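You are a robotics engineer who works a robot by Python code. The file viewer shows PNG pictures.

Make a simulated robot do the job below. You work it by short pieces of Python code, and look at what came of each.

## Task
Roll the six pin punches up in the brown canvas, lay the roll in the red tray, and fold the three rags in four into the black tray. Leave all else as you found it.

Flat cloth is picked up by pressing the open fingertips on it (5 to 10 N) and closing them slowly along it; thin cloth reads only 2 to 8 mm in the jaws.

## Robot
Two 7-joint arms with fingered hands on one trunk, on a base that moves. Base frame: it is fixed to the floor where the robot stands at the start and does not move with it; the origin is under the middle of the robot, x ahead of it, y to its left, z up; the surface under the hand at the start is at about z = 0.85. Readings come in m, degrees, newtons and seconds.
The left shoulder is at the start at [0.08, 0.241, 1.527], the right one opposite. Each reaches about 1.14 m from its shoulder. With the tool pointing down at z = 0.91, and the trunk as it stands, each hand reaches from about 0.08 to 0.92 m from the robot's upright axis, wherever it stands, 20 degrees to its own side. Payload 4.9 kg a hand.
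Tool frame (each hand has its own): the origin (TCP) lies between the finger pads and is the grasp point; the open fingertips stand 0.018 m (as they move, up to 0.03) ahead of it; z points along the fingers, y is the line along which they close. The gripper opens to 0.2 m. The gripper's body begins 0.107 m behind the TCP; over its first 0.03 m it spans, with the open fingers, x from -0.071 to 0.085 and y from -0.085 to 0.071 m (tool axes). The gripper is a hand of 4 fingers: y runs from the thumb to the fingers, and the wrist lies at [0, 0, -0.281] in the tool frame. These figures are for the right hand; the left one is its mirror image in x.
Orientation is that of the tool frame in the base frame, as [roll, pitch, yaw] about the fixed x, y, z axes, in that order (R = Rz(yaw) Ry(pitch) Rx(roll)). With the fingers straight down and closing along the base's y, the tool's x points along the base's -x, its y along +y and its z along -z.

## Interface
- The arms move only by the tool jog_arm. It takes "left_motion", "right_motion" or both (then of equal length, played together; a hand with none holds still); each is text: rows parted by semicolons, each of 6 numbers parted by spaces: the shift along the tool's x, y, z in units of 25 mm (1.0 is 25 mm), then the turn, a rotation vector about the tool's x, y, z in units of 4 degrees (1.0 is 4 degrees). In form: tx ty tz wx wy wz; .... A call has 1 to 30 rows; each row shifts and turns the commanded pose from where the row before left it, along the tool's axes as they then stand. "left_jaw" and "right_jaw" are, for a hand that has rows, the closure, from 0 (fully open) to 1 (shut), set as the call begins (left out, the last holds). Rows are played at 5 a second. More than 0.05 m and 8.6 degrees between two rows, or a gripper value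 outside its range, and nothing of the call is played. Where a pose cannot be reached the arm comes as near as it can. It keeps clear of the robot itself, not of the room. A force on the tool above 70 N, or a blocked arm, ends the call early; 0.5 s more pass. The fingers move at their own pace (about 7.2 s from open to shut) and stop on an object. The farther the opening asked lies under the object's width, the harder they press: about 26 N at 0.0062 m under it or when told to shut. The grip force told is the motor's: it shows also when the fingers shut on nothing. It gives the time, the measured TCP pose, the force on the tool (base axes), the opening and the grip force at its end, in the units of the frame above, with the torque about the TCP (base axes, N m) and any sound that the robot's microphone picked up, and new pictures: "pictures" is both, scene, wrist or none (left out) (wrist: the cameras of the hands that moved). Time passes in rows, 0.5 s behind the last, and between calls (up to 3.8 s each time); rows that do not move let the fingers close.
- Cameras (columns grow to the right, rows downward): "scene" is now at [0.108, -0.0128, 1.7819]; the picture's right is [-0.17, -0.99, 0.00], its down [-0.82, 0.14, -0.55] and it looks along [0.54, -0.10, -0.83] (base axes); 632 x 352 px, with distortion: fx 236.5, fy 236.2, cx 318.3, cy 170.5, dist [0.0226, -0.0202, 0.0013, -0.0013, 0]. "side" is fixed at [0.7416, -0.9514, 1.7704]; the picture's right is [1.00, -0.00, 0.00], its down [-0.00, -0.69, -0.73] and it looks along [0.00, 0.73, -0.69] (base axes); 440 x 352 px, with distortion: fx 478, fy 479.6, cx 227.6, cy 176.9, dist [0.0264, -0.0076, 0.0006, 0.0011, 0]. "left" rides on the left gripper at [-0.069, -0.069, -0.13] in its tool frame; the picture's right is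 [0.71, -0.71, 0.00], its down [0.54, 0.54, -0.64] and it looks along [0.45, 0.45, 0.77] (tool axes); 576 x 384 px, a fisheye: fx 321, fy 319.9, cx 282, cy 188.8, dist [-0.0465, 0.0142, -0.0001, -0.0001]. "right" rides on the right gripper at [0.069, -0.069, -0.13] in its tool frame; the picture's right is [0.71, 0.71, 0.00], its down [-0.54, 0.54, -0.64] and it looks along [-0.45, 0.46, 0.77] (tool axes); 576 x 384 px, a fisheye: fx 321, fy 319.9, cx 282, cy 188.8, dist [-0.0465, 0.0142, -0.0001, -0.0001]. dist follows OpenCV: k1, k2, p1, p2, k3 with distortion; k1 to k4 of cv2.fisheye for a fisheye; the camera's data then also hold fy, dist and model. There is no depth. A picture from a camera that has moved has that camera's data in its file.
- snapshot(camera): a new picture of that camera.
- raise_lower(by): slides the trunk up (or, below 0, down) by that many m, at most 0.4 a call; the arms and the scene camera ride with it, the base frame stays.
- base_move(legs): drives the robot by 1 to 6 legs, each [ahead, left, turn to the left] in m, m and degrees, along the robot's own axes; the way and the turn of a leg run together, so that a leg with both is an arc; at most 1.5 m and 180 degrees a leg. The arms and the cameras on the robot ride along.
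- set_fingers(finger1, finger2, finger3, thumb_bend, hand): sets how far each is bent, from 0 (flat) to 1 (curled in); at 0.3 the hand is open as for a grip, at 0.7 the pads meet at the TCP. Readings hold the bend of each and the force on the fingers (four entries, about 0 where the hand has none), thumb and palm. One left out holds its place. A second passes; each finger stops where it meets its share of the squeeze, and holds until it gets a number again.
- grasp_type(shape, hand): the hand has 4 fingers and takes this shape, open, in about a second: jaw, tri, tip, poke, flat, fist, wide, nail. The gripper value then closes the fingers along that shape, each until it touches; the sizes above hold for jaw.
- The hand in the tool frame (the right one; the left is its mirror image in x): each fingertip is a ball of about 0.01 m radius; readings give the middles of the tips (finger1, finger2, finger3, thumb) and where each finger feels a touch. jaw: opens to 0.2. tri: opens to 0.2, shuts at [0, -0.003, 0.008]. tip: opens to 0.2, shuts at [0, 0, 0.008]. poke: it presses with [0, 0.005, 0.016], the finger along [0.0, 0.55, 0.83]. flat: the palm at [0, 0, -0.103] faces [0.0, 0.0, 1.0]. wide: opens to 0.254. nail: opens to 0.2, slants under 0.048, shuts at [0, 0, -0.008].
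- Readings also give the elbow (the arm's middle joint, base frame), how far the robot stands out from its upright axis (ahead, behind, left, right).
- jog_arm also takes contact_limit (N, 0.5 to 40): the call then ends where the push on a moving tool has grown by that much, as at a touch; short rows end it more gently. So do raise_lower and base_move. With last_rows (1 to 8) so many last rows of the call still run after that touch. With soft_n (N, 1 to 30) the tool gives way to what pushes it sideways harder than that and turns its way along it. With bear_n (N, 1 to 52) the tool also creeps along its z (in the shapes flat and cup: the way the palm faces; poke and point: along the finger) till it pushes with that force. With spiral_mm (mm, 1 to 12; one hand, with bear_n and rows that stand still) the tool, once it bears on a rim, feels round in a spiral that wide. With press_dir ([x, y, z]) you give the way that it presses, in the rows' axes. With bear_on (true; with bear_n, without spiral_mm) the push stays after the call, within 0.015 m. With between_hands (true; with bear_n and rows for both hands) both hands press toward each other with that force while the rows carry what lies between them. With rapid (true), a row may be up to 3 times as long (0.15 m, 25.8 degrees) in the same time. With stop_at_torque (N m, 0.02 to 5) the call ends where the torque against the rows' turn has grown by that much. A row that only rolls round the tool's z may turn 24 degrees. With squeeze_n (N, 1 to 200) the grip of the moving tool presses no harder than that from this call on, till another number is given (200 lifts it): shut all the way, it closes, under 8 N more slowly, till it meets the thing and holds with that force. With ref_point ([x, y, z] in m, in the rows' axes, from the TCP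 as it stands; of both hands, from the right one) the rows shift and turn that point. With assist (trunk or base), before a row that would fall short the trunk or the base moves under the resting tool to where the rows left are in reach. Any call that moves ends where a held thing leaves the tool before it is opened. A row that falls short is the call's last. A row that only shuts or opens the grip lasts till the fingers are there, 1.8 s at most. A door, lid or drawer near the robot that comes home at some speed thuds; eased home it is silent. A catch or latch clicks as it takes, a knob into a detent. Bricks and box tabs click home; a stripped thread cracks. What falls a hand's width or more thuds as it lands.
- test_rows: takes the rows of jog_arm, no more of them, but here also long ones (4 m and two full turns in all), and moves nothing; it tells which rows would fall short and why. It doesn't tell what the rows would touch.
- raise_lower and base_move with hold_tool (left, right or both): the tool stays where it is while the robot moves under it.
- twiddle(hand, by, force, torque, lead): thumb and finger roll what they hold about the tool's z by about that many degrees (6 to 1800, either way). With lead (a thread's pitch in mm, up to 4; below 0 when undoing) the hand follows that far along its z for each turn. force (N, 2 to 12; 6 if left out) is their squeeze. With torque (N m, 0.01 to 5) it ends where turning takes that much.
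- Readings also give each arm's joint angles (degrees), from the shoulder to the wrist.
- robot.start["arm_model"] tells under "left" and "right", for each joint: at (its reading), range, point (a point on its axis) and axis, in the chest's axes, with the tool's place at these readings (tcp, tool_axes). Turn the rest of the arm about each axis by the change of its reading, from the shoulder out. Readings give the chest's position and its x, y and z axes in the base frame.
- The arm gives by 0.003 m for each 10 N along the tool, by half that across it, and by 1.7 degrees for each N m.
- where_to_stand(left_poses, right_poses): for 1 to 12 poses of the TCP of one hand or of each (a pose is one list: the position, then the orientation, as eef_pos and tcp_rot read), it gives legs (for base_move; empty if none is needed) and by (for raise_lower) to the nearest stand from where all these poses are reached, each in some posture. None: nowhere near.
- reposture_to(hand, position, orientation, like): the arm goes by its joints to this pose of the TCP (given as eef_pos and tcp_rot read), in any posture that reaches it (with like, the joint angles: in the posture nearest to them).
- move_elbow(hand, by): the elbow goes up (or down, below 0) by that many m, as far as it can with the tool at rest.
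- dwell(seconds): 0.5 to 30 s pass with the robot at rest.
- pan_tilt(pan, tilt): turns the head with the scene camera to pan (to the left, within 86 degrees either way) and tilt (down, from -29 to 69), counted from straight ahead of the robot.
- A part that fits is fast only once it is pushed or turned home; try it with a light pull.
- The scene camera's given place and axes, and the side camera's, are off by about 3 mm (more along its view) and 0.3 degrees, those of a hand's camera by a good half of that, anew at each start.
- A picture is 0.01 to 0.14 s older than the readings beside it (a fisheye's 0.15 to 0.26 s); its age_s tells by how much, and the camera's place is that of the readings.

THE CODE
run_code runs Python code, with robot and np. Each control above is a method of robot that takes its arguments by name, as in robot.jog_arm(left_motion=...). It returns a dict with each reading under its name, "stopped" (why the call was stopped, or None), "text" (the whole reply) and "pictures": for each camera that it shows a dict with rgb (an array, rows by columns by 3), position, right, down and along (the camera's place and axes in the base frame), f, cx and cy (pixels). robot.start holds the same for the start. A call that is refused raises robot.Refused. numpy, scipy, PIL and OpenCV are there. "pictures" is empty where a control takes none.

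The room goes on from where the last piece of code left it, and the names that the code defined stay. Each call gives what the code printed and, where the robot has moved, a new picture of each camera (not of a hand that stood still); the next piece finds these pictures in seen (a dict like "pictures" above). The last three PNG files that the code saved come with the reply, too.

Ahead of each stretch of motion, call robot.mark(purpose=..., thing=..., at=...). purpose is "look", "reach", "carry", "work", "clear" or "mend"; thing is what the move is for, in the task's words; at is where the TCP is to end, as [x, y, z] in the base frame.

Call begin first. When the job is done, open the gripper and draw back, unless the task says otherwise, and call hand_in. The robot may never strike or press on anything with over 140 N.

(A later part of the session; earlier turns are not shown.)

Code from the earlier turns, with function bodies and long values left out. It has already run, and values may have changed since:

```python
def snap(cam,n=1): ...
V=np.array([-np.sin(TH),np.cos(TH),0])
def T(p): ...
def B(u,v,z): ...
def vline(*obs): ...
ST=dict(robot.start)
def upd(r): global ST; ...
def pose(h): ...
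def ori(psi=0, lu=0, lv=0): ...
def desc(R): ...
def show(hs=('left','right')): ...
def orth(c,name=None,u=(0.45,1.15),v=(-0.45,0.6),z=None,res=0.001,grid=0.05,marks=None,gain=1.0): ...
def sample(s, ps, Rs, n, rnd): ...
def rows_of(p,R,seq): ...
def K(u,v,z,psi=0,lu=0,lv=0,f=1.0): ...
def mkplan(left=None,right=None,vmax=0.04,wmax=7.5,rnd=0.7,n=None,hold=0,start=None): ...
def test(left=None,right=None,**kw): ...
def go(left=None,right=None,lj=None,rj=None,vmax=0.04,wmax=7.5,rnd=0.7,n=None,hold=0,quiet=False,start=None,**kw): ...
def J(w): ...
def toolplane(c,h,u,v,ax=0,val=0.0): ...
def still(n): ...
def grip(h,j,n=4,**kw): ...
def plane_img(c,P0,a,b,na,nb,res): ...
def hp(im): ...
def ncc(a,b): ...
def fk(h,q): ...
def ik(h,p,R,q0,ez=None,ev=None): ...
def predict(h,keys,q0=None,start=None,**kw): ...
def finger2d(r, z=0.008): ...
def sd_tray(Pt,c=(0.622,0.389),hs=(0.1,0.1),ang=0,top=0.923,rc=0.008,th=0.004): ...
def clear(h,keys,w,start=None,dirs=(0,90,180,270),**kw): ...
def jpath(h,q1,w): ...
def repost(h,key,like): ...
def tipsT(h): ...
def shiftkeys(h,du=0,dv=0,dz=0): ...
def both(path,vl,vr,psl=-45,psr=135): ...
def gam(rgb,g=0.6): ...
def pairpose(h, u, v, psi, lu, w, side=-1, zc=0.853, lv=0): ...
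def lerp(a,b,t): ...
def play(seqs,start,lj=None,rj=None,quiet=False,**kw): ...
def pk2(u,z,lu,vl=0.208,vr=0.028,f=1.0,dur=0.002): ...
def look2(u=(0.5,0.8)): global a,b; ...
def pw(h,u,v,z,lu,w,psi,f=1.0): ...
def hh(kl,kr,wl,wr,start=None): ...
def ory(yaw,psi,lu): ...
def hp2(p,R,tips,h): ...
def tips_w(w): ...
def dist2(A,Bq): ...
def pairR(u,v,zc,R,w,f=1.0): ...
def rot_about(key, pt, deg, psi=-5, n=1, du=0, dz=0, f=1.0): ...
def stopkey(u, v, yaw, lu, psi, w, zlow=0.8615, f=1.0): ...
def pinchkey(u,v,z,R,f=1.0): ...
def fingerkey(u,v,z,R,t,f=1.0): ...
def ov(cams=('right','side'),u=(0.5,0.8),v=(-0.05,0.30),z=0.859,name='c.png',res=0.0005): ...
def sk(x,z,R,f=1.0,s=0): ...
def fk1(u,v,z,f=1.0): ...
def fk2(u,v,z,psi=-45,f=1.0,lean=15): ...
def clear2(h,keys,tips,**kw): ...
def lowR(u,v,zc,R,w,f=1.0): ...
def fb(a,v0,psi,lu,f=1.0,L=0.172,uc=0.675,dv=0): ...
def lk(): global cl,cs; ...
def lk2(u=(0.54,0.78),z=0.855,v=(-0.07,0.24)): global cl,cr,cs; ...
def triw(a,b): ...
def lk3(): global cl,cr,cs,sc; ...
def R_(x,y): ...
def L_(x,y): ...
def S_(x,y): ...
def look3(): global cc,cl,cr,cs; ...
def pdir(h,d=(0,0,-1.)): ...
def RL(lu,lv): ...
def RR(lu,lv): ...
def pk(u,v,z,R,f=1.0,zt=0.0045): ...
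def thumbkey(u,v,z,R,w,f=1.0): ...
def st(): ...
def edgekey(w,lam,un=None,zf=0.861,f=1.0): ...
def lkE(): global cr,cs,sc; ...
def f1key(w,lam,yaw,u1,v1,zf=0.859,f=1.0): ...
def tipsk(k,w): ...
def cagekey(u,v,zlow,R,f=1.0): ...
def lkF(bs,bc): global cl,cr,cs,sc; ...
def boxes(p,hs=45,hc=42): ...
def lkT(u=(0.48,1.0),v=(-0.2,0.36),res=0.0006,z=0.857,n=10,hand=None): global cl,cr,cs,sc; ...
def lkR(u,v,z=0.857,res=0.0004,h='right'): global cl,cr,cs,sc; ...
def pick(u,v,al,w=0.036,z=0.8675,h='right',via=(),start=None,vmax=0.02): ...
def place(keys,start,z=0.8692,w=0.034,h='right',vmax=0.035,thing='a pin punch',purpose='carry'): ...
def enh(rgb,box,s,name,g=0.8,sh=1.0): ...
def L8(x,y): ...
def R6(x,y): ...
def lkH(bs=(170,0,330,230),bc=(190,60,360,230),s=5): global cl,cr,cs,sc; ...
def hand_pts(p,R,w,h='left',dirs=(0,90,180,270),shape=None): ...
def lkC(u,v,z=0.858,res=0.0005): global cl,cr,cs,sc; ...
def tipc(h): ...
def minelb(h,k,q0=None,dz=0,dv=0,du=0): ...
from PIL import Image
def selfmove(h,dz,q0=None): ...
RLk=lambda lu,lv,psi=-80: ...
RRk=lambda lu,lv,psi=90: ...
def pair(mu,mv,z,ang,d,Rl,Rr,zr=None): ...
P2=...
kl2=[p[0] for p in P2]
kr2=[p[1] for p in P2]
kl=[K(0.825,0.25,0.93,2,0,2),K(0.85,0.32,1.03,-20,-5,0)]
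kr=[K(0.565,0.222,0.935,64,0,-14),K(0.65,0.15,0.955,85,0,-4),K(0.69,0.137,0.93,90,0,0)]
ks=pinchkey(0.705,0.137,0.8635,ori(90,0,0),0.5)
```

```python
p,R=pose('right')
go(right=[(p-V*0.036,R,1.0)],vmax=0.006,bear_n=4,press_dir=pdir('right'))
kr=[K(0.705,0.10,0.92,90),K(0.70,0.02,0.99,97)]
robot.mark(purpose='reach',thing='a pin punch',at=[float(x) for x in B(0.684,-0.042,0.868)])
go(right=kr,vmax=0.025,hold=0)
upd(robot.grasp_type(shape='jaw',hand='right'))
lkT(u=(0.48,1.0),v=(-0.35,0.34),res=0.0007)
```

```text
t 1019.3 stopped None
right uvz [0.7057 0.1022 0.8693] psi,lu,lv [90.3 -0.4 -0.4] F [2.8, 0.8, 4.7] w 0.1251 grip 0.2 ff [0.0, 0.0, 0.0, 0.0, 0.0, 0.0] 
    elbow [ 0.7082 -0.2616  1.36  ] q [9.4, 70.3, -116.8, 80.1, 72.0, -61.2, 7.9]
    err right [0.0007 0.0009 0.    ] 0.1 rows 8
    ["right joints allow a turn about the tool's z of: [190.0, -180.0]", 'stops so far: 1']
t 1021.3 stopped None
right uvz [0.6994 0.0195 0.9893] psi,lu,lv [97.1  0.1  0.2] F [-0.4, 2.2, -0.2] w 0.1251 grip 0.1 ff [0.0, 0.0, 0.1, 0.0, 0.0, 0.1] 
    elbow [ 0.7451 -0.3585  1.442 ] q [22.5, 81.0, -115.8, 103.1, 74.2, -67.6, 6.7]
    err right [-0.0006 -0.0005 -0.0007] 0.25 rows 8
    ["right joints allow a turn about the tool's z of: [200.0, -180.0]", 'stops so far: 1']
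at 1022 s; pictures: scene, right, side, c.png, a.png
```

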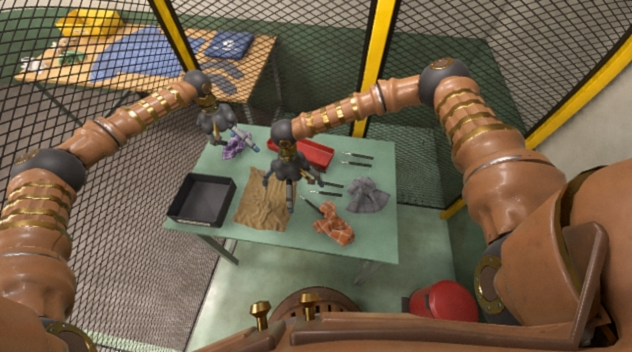

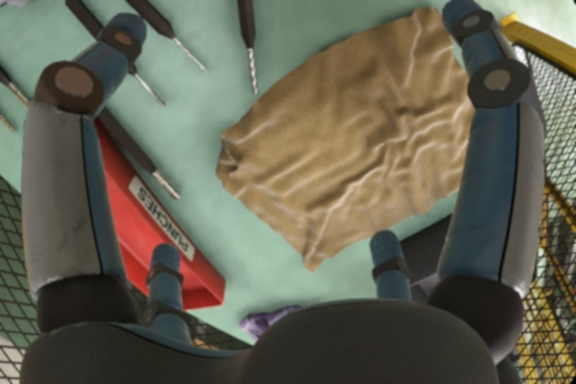

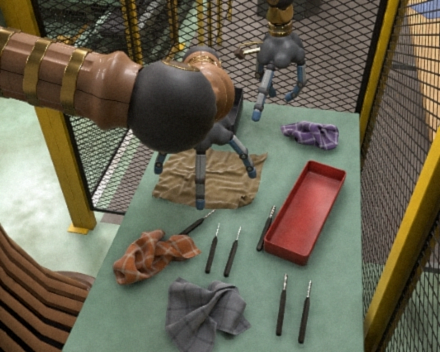

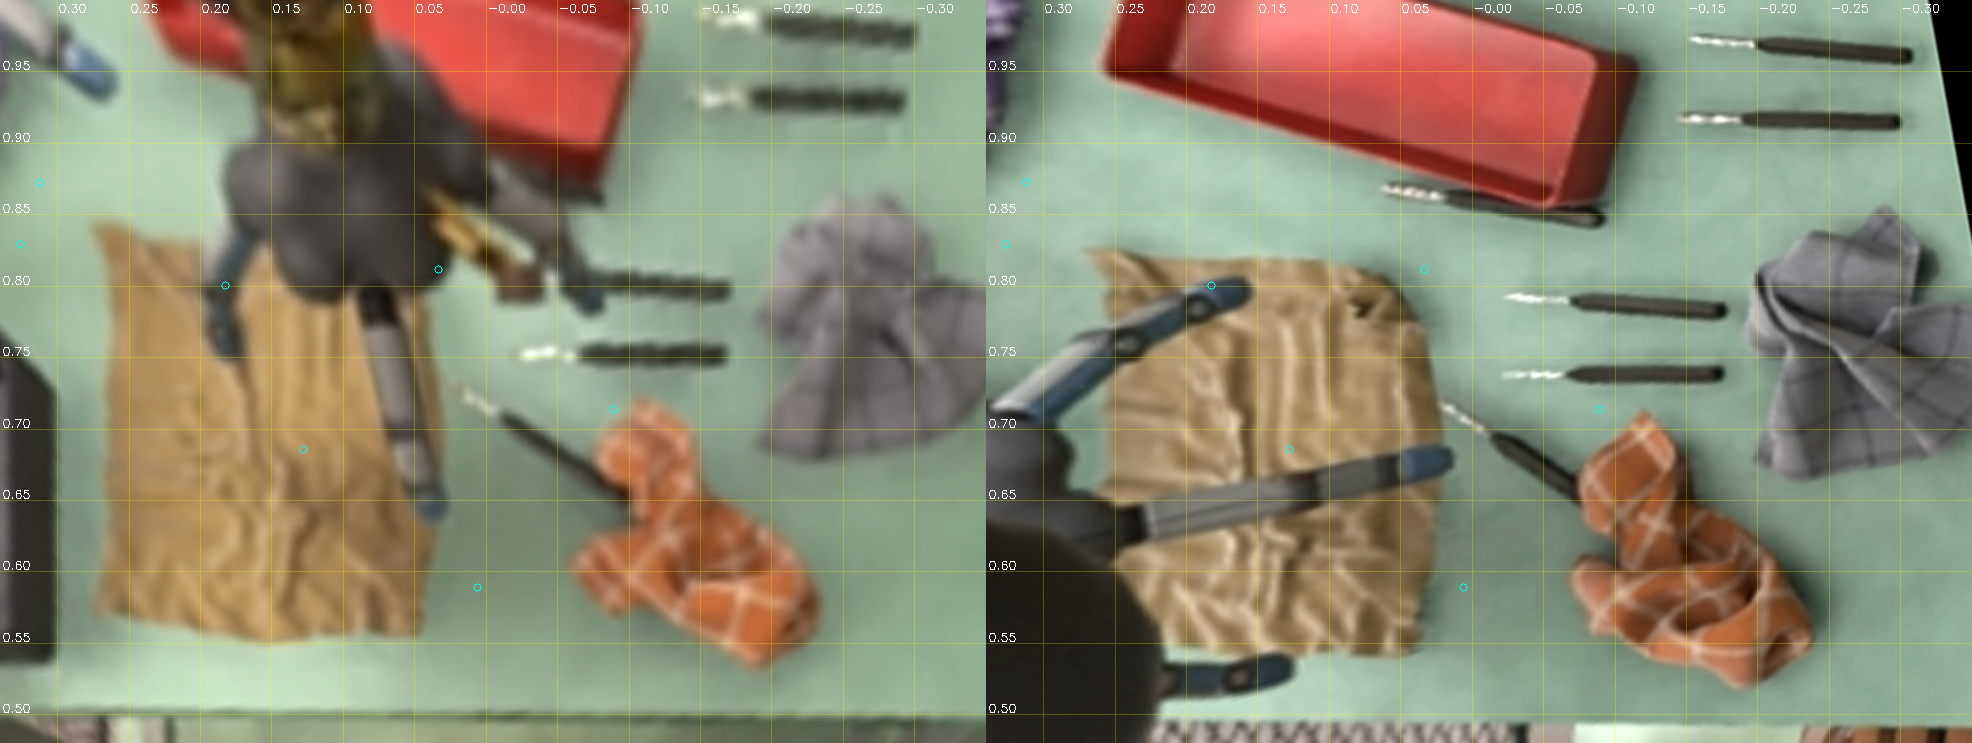

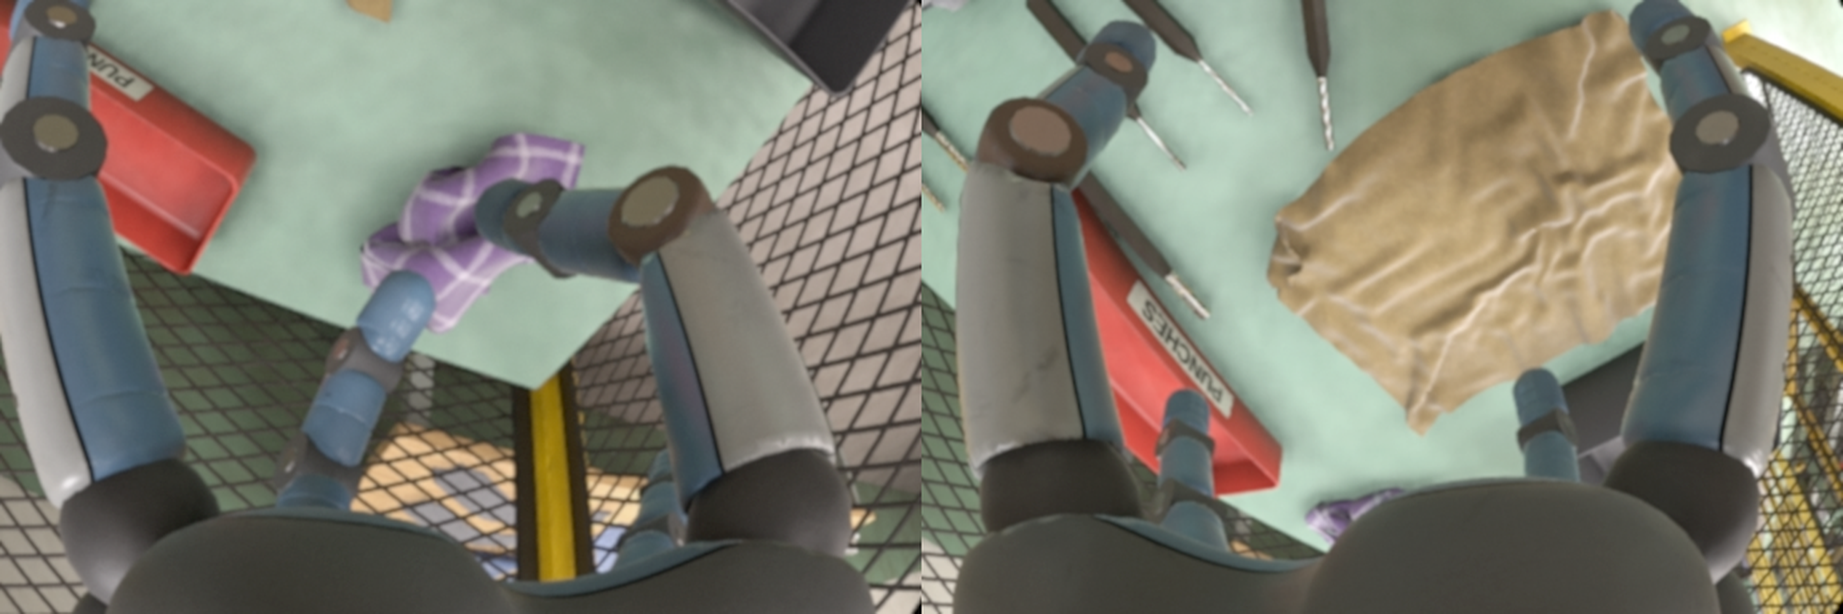

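```python
cr=snap('right',8);cs=snap('side',12)
Image.fromarray(np.hstack([orth(c,None,u=(0.60,0.92),v=(-0.2,0.1),z=0.8565,res=0.0004,gain=1.2,grid=0.02) for c in (cr,cs)])).save('c.png')
```

```text
at 1022 s; pictures: c.png
```

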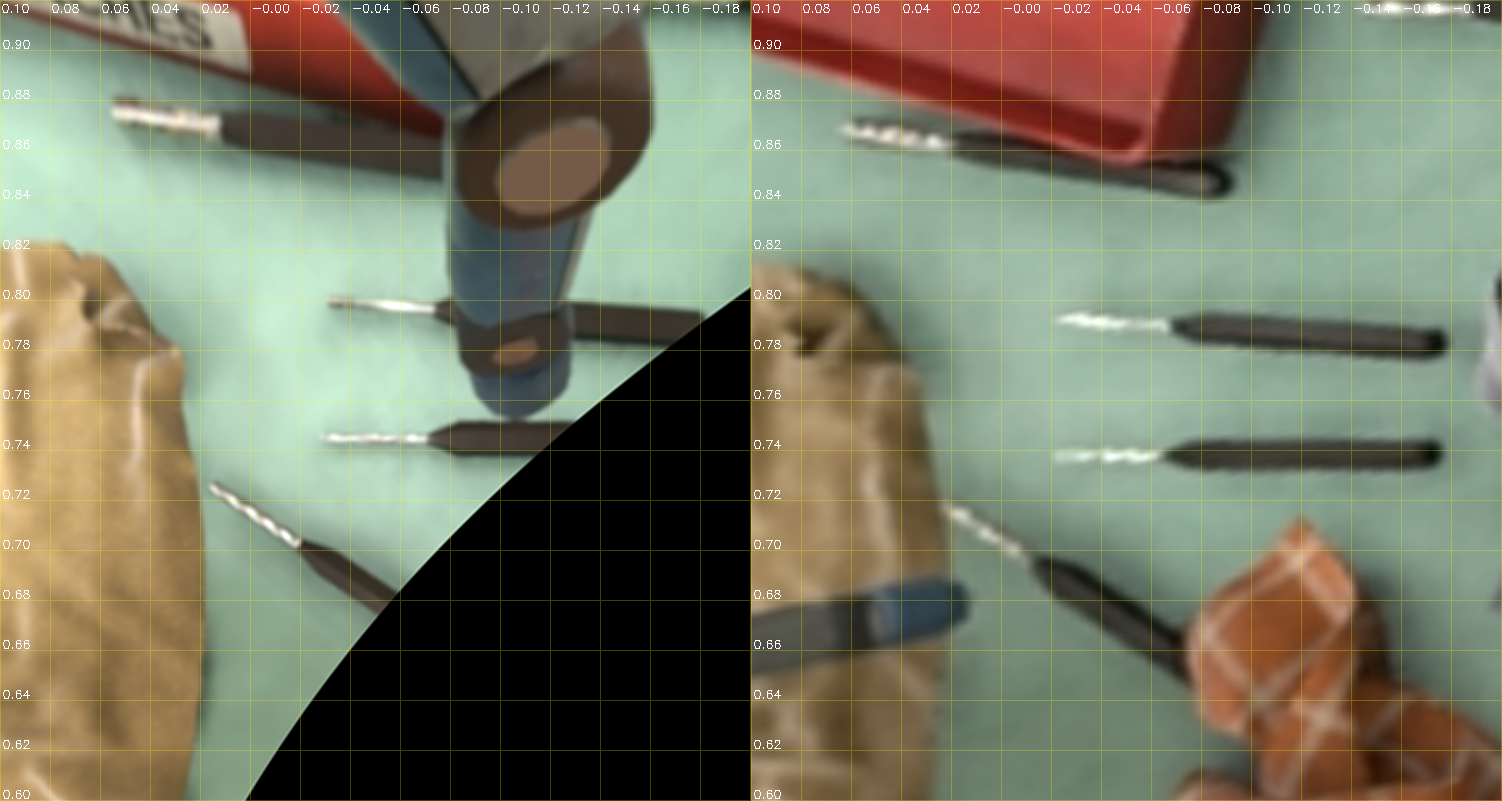

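```python
go(right=[K(0.688,-0.035,0.95,101)],rj=J(0.034),vmax=0.012,n=14,hold=8,quiet=True)
show(('right',))
lkR((0.62,0.76),(-0.13,0.04),z=0.8565,res=0.00025)
```

```text
t 1026.8 stopped None
right uvz [ 0.6882 -0.0356  0.9502] psi,lu,lv [101.    0.2   0. ] F [2.5, 0.3, -0.5] w 0.0337 grip 0.1 ff [0.0, 0.1, 0.0, 0.1, 0.0, 0.0] 
    elbow [ 0.7411 -0.3979  1.433 ] q [27.4, 80.4, -121.9, 107.0, 69.5, -63.2, 4.3]
at 1027 s; pictures: scene, right, side, a.png, c.png
```

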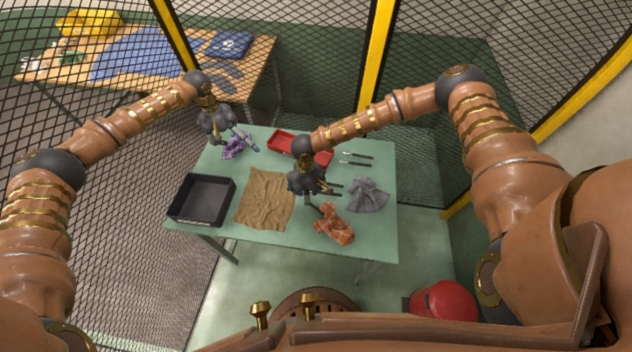

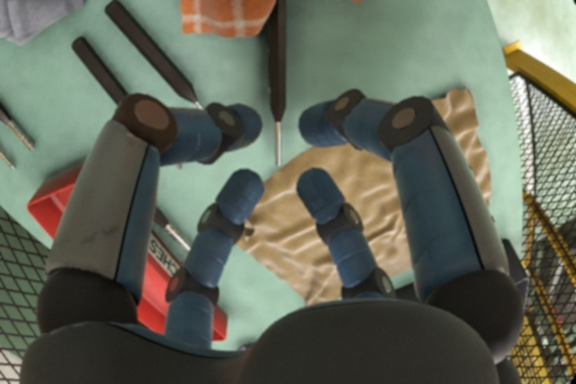

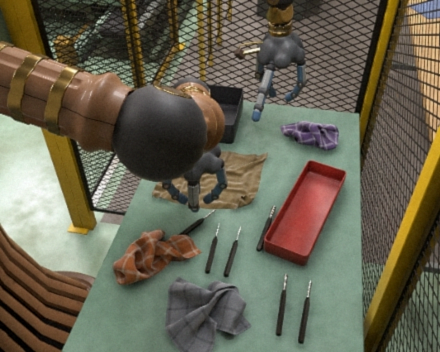

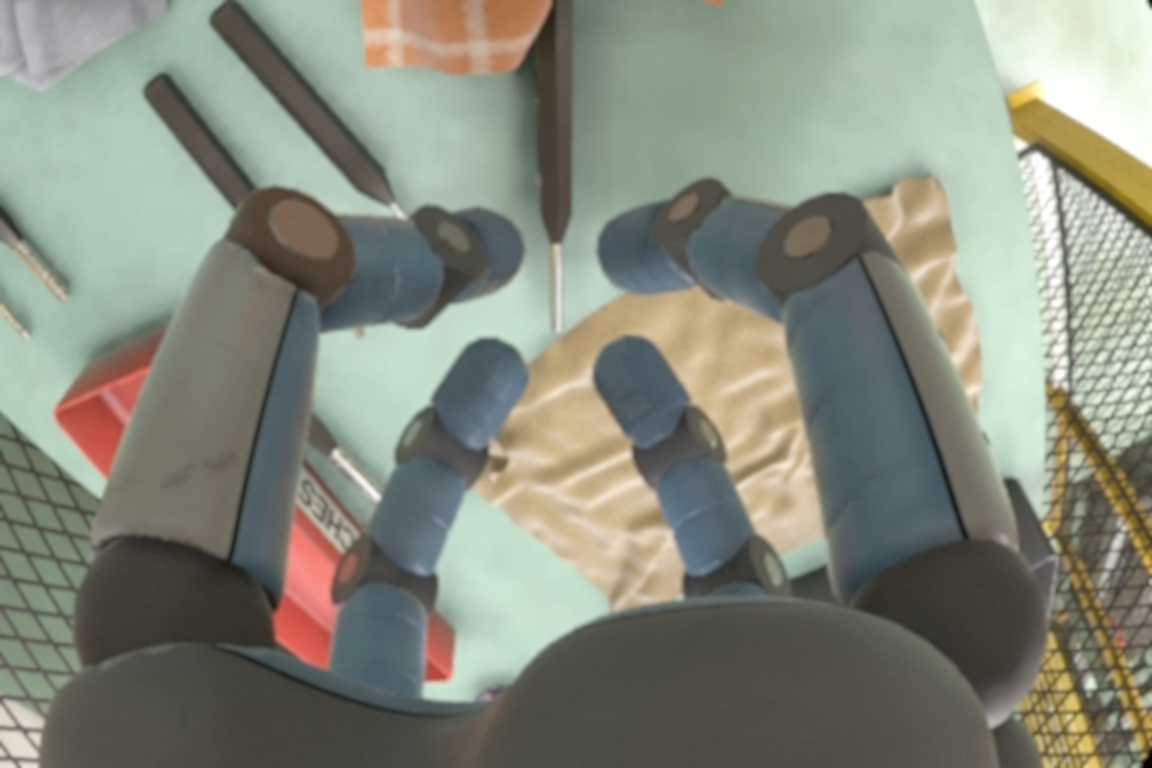

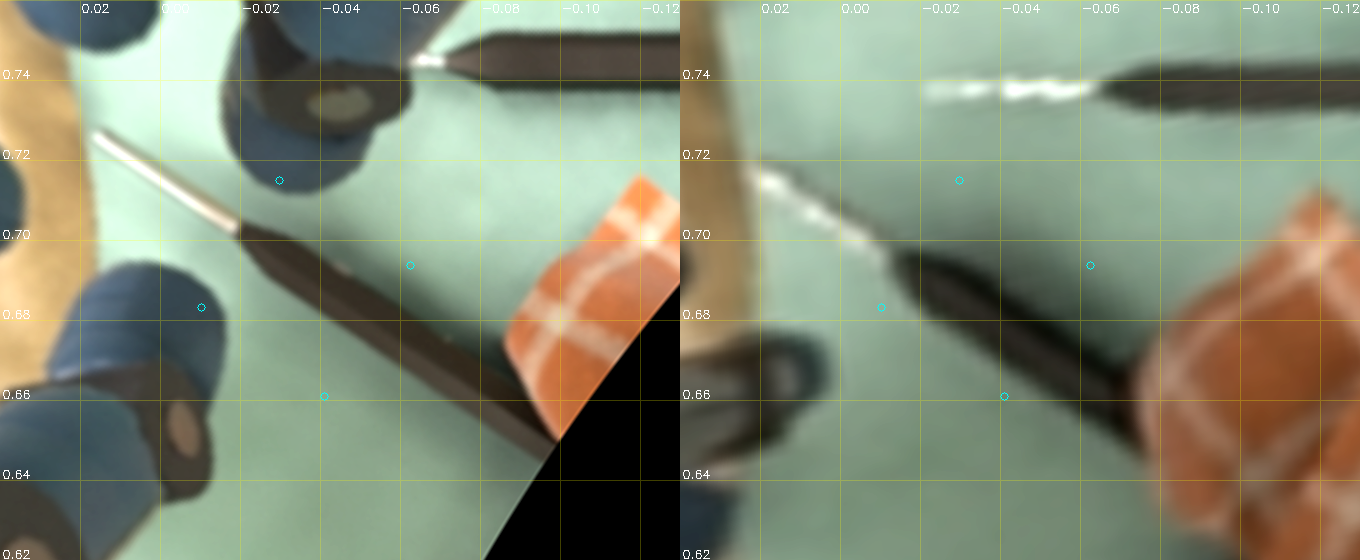

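```python
k=pick(0.6812,-0.051,55.8,w=0.034)
grip('right',1.0,5)
assert min(ST['right_finger forces'][:4])>=0 and ST['right_gripper_width']>0.012
S5=0.069;VH=0.083
keys=[K(0.683,-0.048,0.905,103),K(0.72,0.07,0.93,125),K(0.742,VH+S5,0.90,135),K(0.742,VH+S5,0.8722,135,f=0.5)]
clear('right',keys,0.034,start={'right':k[:2]});hh(None,keys,0.026,0.034,start={'right':k[:2]})
```

```text
t 1028.7 stopped None
right uvz [ 0.6824 -0.0513  0.8693] psi,lu,lv [ 1.005e+02 -3.000e-01  1.000e-01] F [0.9, 0.8, 4.8] w 0.034 grip 0.1 ff [1.8, 0.4, 0.5, 0.0, 1.6, 0.1] 
    elbow [ 0.7266 -0.3965  1.381 ] q [27.3, 73.9, -126.9, 100.9, 62.9, -59.2, 4.3]
    err right [ 0.0012 -0.0003  0.0018] 0.47 rows 9
    ["right joints allow a turn about the tool's z of: [220.0, -190.0]", 'stops so far: 1']
  tips [[0.657, -0.056, 0.8614], [0.6778, -0.0259, 0.8611], [0.7094, -0.0457, 0.861], [0.6878, -0.0782, 0.8613]]
t 1031.0 stopped None
right uvz [ 0.6816 -0.0511  0.8687] psi,lu,lv [ 1.005e+02 -2.000e-01  1.000e-01] F [-0.1, -0.8, 3.3] w 0.0218 grip 26.0 ff [28.3, 23.7, 23.7, 0.1, 22.2, 0.0] 
    elbow [ 0.7266 -0.3965  1.38  ] q [27.3, 73.8, -126.9, 101.0, 62.9, -59.2, 4.4]
   tips [[0.0138, 0.0038, 0.0053], [0.0024, 0.0145, 0.0051], [-0.0123, -0.0054, 0.0034], [0.0001, -0.0153, 0.005]]
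right clearance mm black,red,table,lfence,bfence [ 76.4 110.6   2.7 352.4 327.4] at rows [9 9 9 9 9]
hand-hand mm [188. 176. 146. 106.  68.  31.  -0.  -7.   2.   8.]
at 1031 s; pictures: scene, right, side
```

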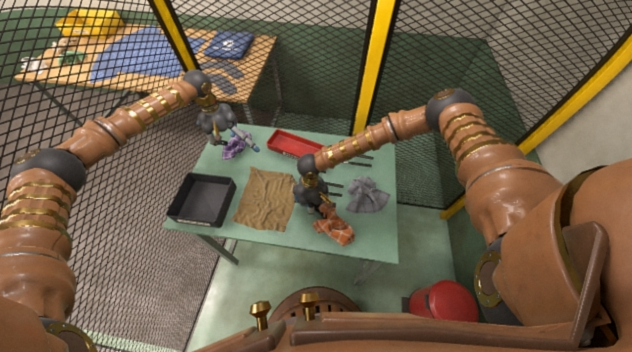

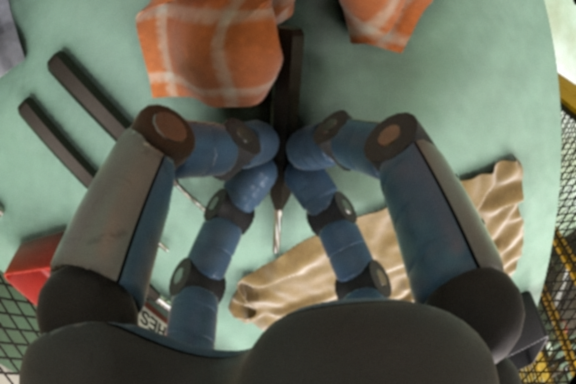

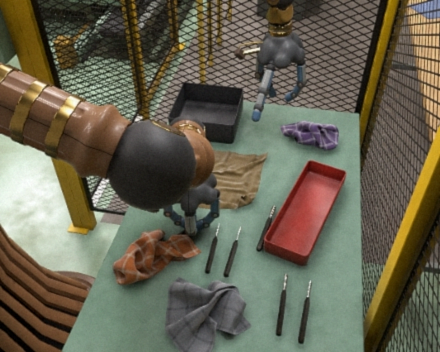

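```python
keys=[K(0.692,-0.035,0.878,101,f=0.6),K(0.70,-0.02,0.905,106),K(0.725,0.07,0.925,125),K(0.742,VH+S5,0.90,135),K(0.742,VH+S5,0.8725,135,f=0.5)]
kl=[K(0.86,0.35,1.02,-80,-12,0)]
s={'right':k[:2]}
hh(kl,keys,0.026,0.034,start=s);predict('left',kl)
robot.mark(purpose='carry',thing='a pin punch',at=[float(x) for x in keys[-1][0]])
go(kl,keys,start=s,vmax=0.03,wmax=7,hold=1)
grip('right',J(0.034),3)
lkR((0.66,0.82),(0.04,0.28),z=0.858,res=0.0003)
```

```text
hand-hand mm [184. 168. 150. 132. 115. 100.  85.  84.  95.  99.]
left pred elbow v range 0.4223 0.4432 end [0.4094 0.4432 1.3929] q [ 41.  73. -99.  75.  71. -66. -60.] maxerr 0.0
t 1034.7 stopped None
left uvz [0.8602 0.3495 1.0206] psi,lu,lv [-80.2 -12.   -0.4] F [-0.9, -1.5, 0.2] w 0.0261 grip 0.0 ff [0.0, 0.1, 0.0, 0.1, 0.0, 0.1] 
    elbow [0.4039 0.4454 1.394 ] q [41.8, 73.1, -98.5, 77.3, 69.9, -67.1, -58.5]
right uvz [0.7428 0.1523 0.872 ] psi,lu,lv [134.6  -0.2   0.5] F [1.5, -1.8, -1.9] w 0.0205 grip 26.4 ff [28.0, 0.0, 25.9, 0.1, 28.9, 0.0] 
    elbow [ 0.6924 -0.2025  1.369 ] q [1.0, 71.3, -115.5, 66.0, 80.9, -60.1, -44.7]
    err left [ 0.0002 -0.0005  0.0006] 0.43 rows 13
    err right [ 0.0008  0.0003 -0.0005] 0.67 rows 13
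    ["left joints allow a turn about the tool's z of: [110.0, -250.0]", "right joints allow a turn about the tool's z of: [220.0, -120.0]", 'stops so far: 1']
t 1036.1 stopped None
right uvz [0.7428 0.1523 0.8719] psi,lu,lv [134.6  -0.3   0.4] F [1.1, -2.1, -2.0] w 0.035 grip 0.0 ff [0.1, 0.0, 0.1, 0.0, 0.0, 0.1] 
    elbow [ 0.6925 -0.2035  1.369 ] q [1.1, 71.3, -115.5, 66.1, 80.9, -60.0, -44.7]
   tips [[0.0275, -0.0002, 0.0079], [-0.0001, 0.0272, 0.0077], [-0.026, -0.0008, 0.0089], [0.0, -0.0266, 0.0075]]
at 1036 s; pictures: scene, right, left, side, a.png, c.png
```

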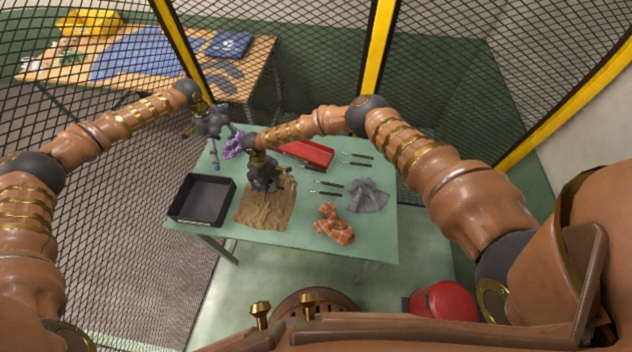

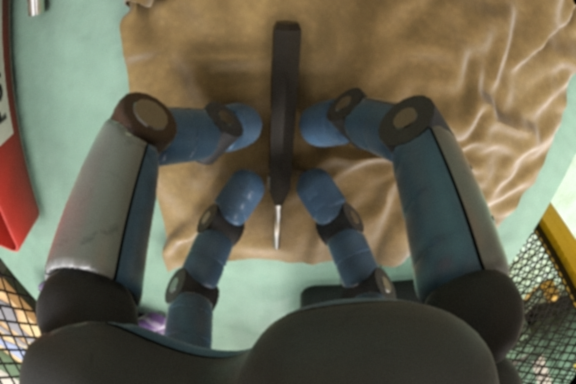

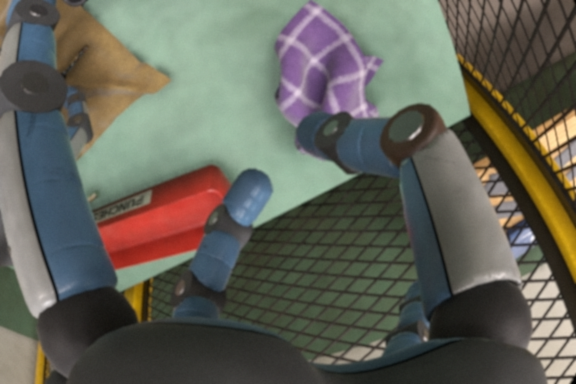

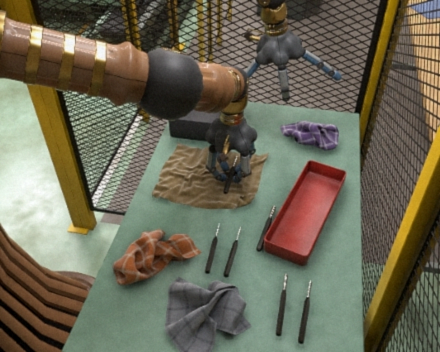

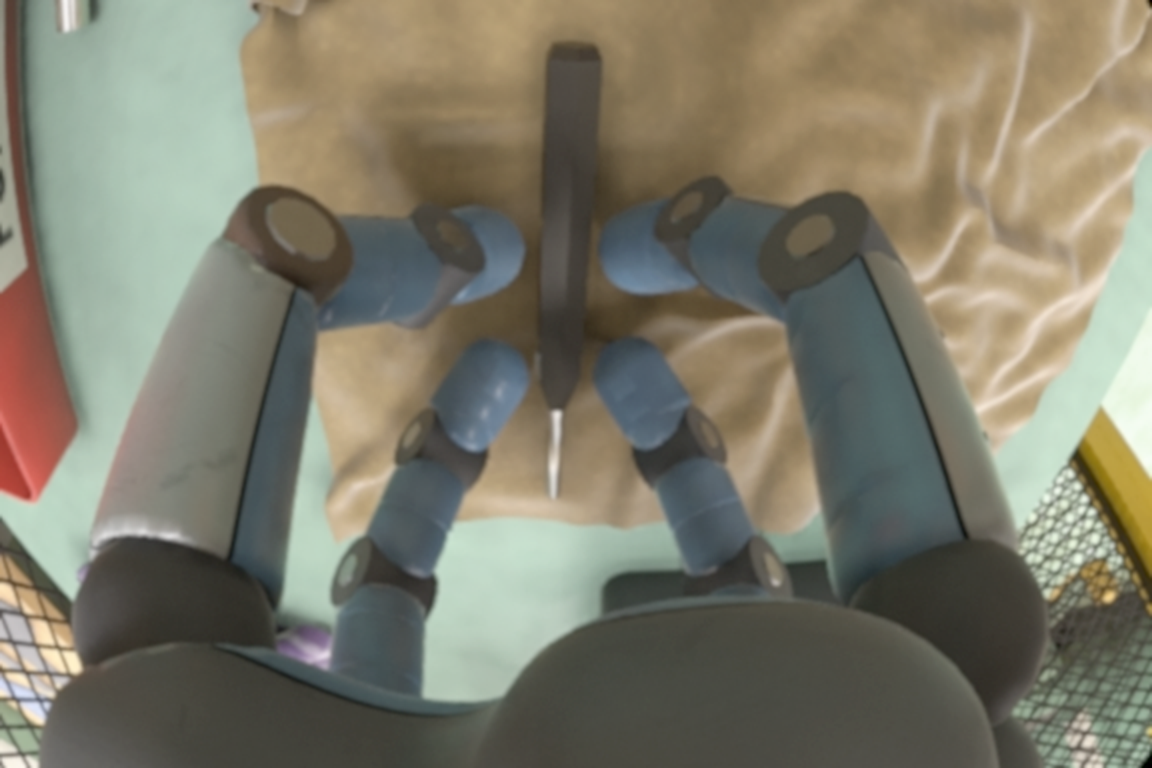

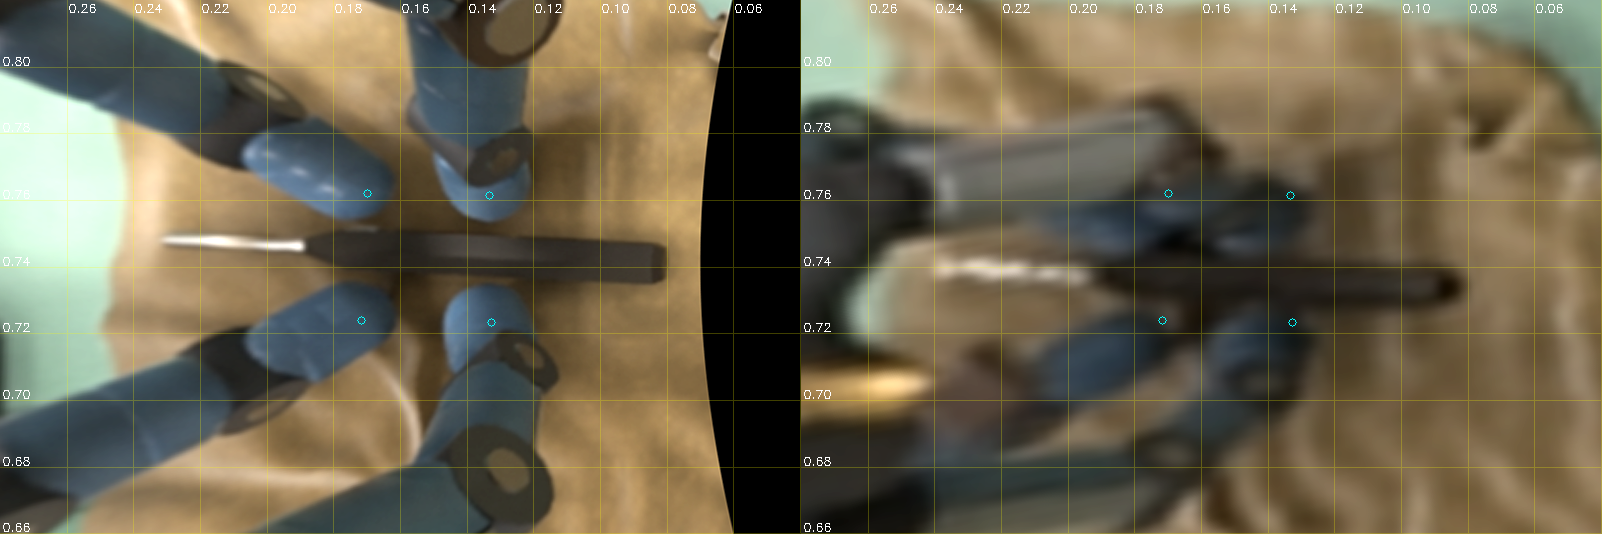

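```python
def fetch(u,v,al,s,up_,zp=0.8838,alp=88,via=None):
    p=T(pose('right')[0])
    v0=[K(p[0],p[1]-0.003,0.915,135),K((p[0]+u)/2,(p[1]+v)/2,0.935,(135+al+45)/2)] if via is None else via
    k=pick(u,v,al,w=0.034,via=v0,vmax=0.03)
    grip('right',1.0,5)
    return k
def lay(k,u,v,s,up_,zp=0.8838,alp=88,mid=None):
    keys=[K(u,v,0.905,desc(k[1])[0])]+(mid or [K((u+up_)/2,(v+VH+s)/2,0.93,(desc(k[1])[0]+alp+45)/2)])+[K(up_,VH+s,0.908,alp+45),K(up_,VH+s,zp,alp+45,f=0.5)]
    place(keys,{'right':k[:2]},vmax=0.03)
k=fetch(0.7445,-0.120,90,0.058,0.731)
print(ST['right_gripper_width'])
assert ST['right_gripper_width']>0.015
lay(k,0.7445,-0.120,0.058,0.7305)
lkR((0.66,0.82),(0.04,0.28),z=0.858,res=0.0003)
```

```text
t 1039.5 stopped None
right uvz [ 0.7461 -0.1206  0.8692] psi,lu,lv [ 1.352e+02  0.000e+00 -1.000e-01] F [2.4, 0.3, 7.4] w 0.0356 grip 0.1 ff [3.0, 0.3, 2.8, 0.0, 2.1, 0.0] 
    elbow [ 0.7296 -0.4467  1.413 ] q [33.6, 78.4, -130.7, 98.7, 68.0, -52.8, -40.3]
    err right [ 0.0016 -0.0006  0.0017] 0.25 rows 16
    ["right joints allow a turn about the tool's z of: [270.0, -130.0]", 'stops so far: 1']
  tips [[0.7269, -0.1403, 0.8613], [0.7269, -0.1014, 0.8615], [0.7646, -0.1025, 0.8608], [0.765, -0.1394, 0.8617]]
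t 1041.8 stopped None
right uvz [ 0.7461 -0.1214  0.8679] psi,lu,lv [ 1.352e+02  1.000e-01 -1.000e-01] F [1.6, 1.3, 6.2] w 0.0238 grip 25.5 ff [27.0, 23.8, 22.7, 0.0, 21.1, 0.0] 
    elbow [ 0.7296 -0.4467  1.412 ] q [33.6, 78.3, -130.7, 98.6, 68.1, -52.8, -40.5]
   tips [[0.0142, 0.0034, 0.0033], [0.0031, 0.0147, 0.0044], [-0.012, -0.0048, 0.0029], [0.0007, -0.0169, 0.005]]
0.0238
t 1045.1 stopped None
right uvz [0.7309 0.1407 0.8831] psi,lu,lv [ 1.336e+02  1.000e-01 -1.000e-01] F [1.8, 0.4, -2.5] w 0.0238 grip 25.6 ff [29.8, 28.0, 29.9, 0.0, 25.1, 0.0] 
    elbow [ 0.7028 -0.2209  1.377 ] q [3.8, 72.5, -116.1, 71.8, 79.5, -60.2, -40.6]
    err right [ 0.0004 -0.0003 -0.0007] 0.63 rows 14
    ["right joints allow a turn about the tool's z of: [220.0, -130.0]", 'stops so far: 1']
t 1047.0 stopped None
right uvz [0.731  0.1409 0.8838] psi,lu,lv [ 1.336e+02 -0.000e+00 -1.000e-01] F [2.4, 0.7, 0.2] w 0.0343 grip 0.0 ff [0.0, 0.0, 1.0, 0.0, 0.4, 0.0] 
    elbow [ 0.7028 -0.2209  1.378 ] q [3.8, 72.6, -116.1, 71.9, 79.5, -60.2, -40.5]
   tips [[0.0273, 0.0, 0.0078], [-0.0008, 0.0266, 0.0075], [-0.026, 0.0001, 0.0081], [0.0001, -0.0257, 0.0078]]
at 1047 s; pictures: scene, right, side, a.png, c.png
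```

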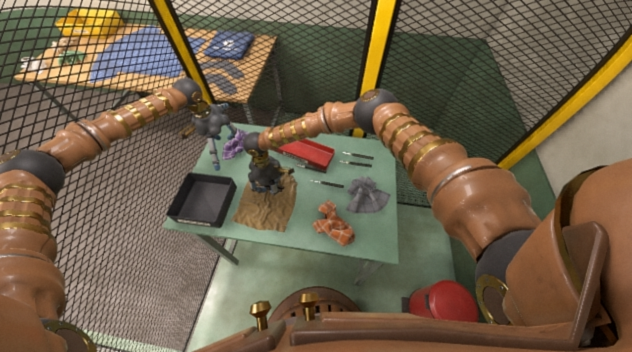

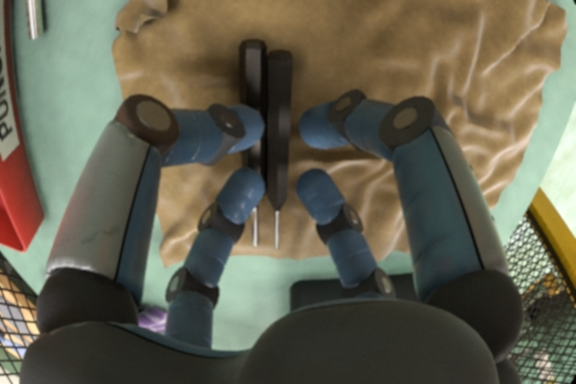

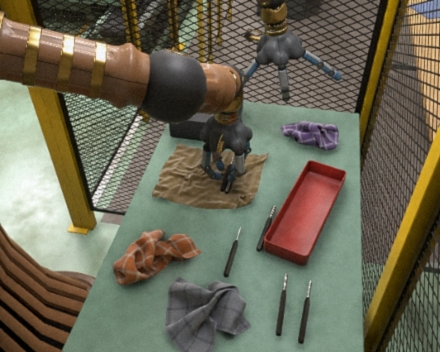

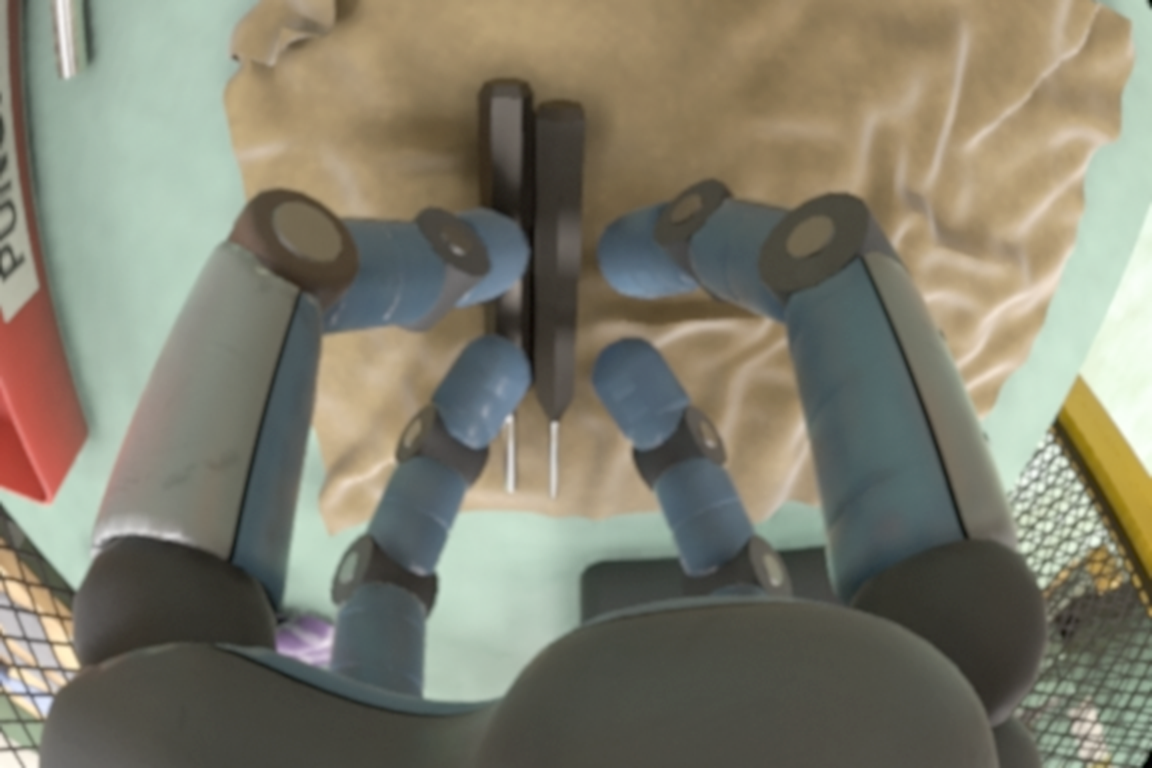

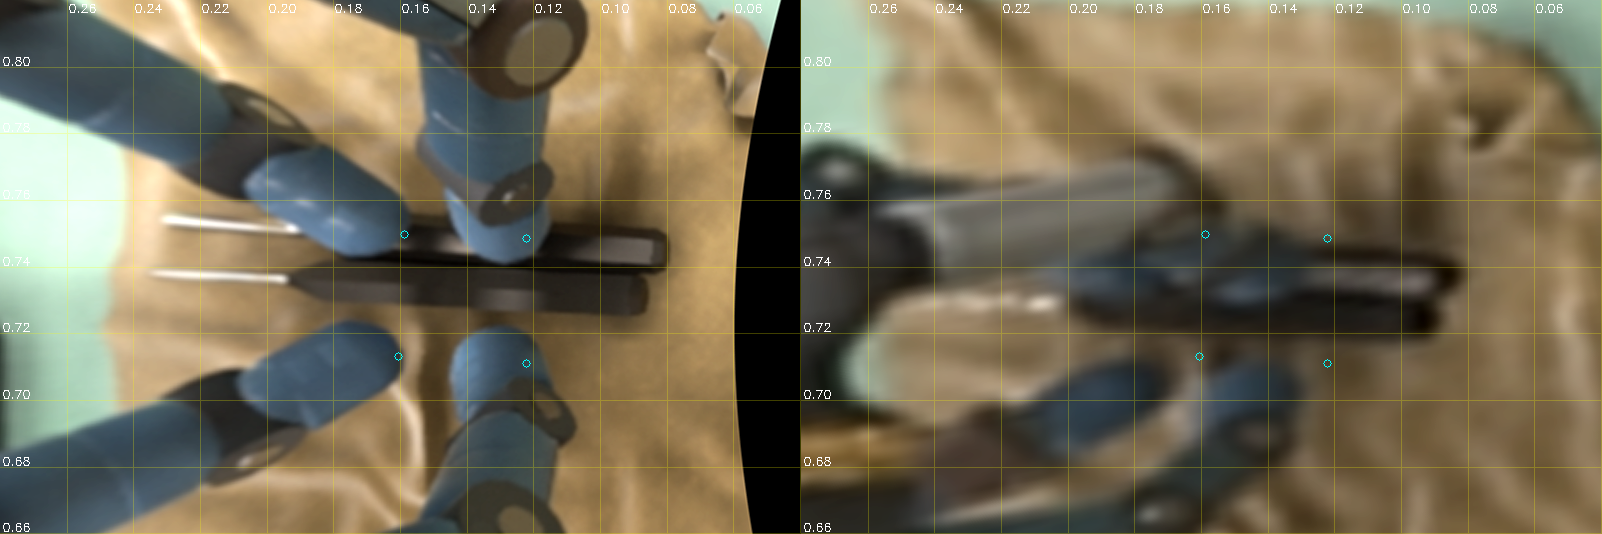

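```python
k=fetch(0.7925,-0.124,86.5,0.058,0)
assert ST['right_gripper_width']>0.015
lay(k,0.7925,-0.124,0.057,0.7185,zp=0.8842)
lkR((0.66,0.82),(0.04,0.28),z=0.858,res=0.0003)
```

```text
t 1050.5 stopped None
right uvz [ 0.7912 -0.125   0.8691] psi,lu,lv [ 1.31e+02 -1.00e-01  0.00e+00] F [-3.2, 1.4, 8.3] w 0.0343 grip 0.0 ff [0.8, 0.2, 1.4, 0.0, 6.3, 0.0] 
    elbow [ 0.7287 -0.4469  1.411 ] q [33.8, 78.0, -128.7, 92.7, 72.4, -53.0, -43.8]
    err right [-0.0013 -0.001   0.0016] 0.52 rows 15
    ["right joints allow a turn about the tool's z of: [260.0, -130.0]", 'stops so far: 1']
  tips [[0.7706, -0.143, 0.8613], [0.7744, -0.1044, 0.8616], [0.8108, -0.1079, 0.861], [0.808, -0.1445, 0.8613]]
t 1052.6 stopped None
right uvz [ 0.7914 -0.1255  0.8683] psi,lu,lv [ 1.311e+02  1.000e-01 -1.000e-01] F [-0.6, -0.2, 5.4] w 0.0221 grip 25.9 ff [25.6, 22.5, 22.6, 0.1, 20.4, 0.1] 
    elbow [ 0.7288 -0.4479  1.41  ] q [33.9, 78.0, -128.7, 92.6, 72.6, -52.8, -44.2]
   tips [[0.0142, 0.0041, 0.0053], [0.0026, 0.0137, 0.0038], [-0.012, -0.0051, 0.0035], [0.0006, -0.0149, 0.0052]]
t 1055.9 stopped None
right uvz [0.7184 0.1401 0.8831] psi,lu,lv [1.329e+02 1.000e-01 1.000e-01] F [0.2, 0.1, 0.0] w 0.0221 grip 26.3 ff [29.8, 28.7, 30.7, 0.0, 25.0, 0.1] 
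    elbow [ 0.7028 -0.2209  1.378 ] q [3.7, 72.7, -116.6, 73.6, 78.9, -60.3, -37.9]
    err right [-0.0001  0.0001 -0.0011] 0.14 rows 14
    ["right joints allow a turn about the tool's z of: [240.0, -130.0]", 'stops so far: 1']
t 1057.4 stopped None
right uvz [0.7186 0.1401 0.8838] psi,lu,lv [1.329e+02 1.000e-01 1.000e-01] F [0.0, 0.1, 1.2] w 0.0343 grip 0.1 ff [0.0, 0.1, 0.3, 0.0, 0.0, 0.1] 
    elbow [ 0.7038 -0.2207  1.379 ] q [3.7, 72.8, -116.6, 73.7, 78.9, -60.3, -37.8]
   tips [[0.0266, 0.0, 0.0079], [0.0005, 0.0253, 0.0079], [-0.026, 0.0001, 0.0078], [-0.0002, -0.0255, 0.0082]]
at 1057 s; pictures: scene, right, side, a.png, c.png
```

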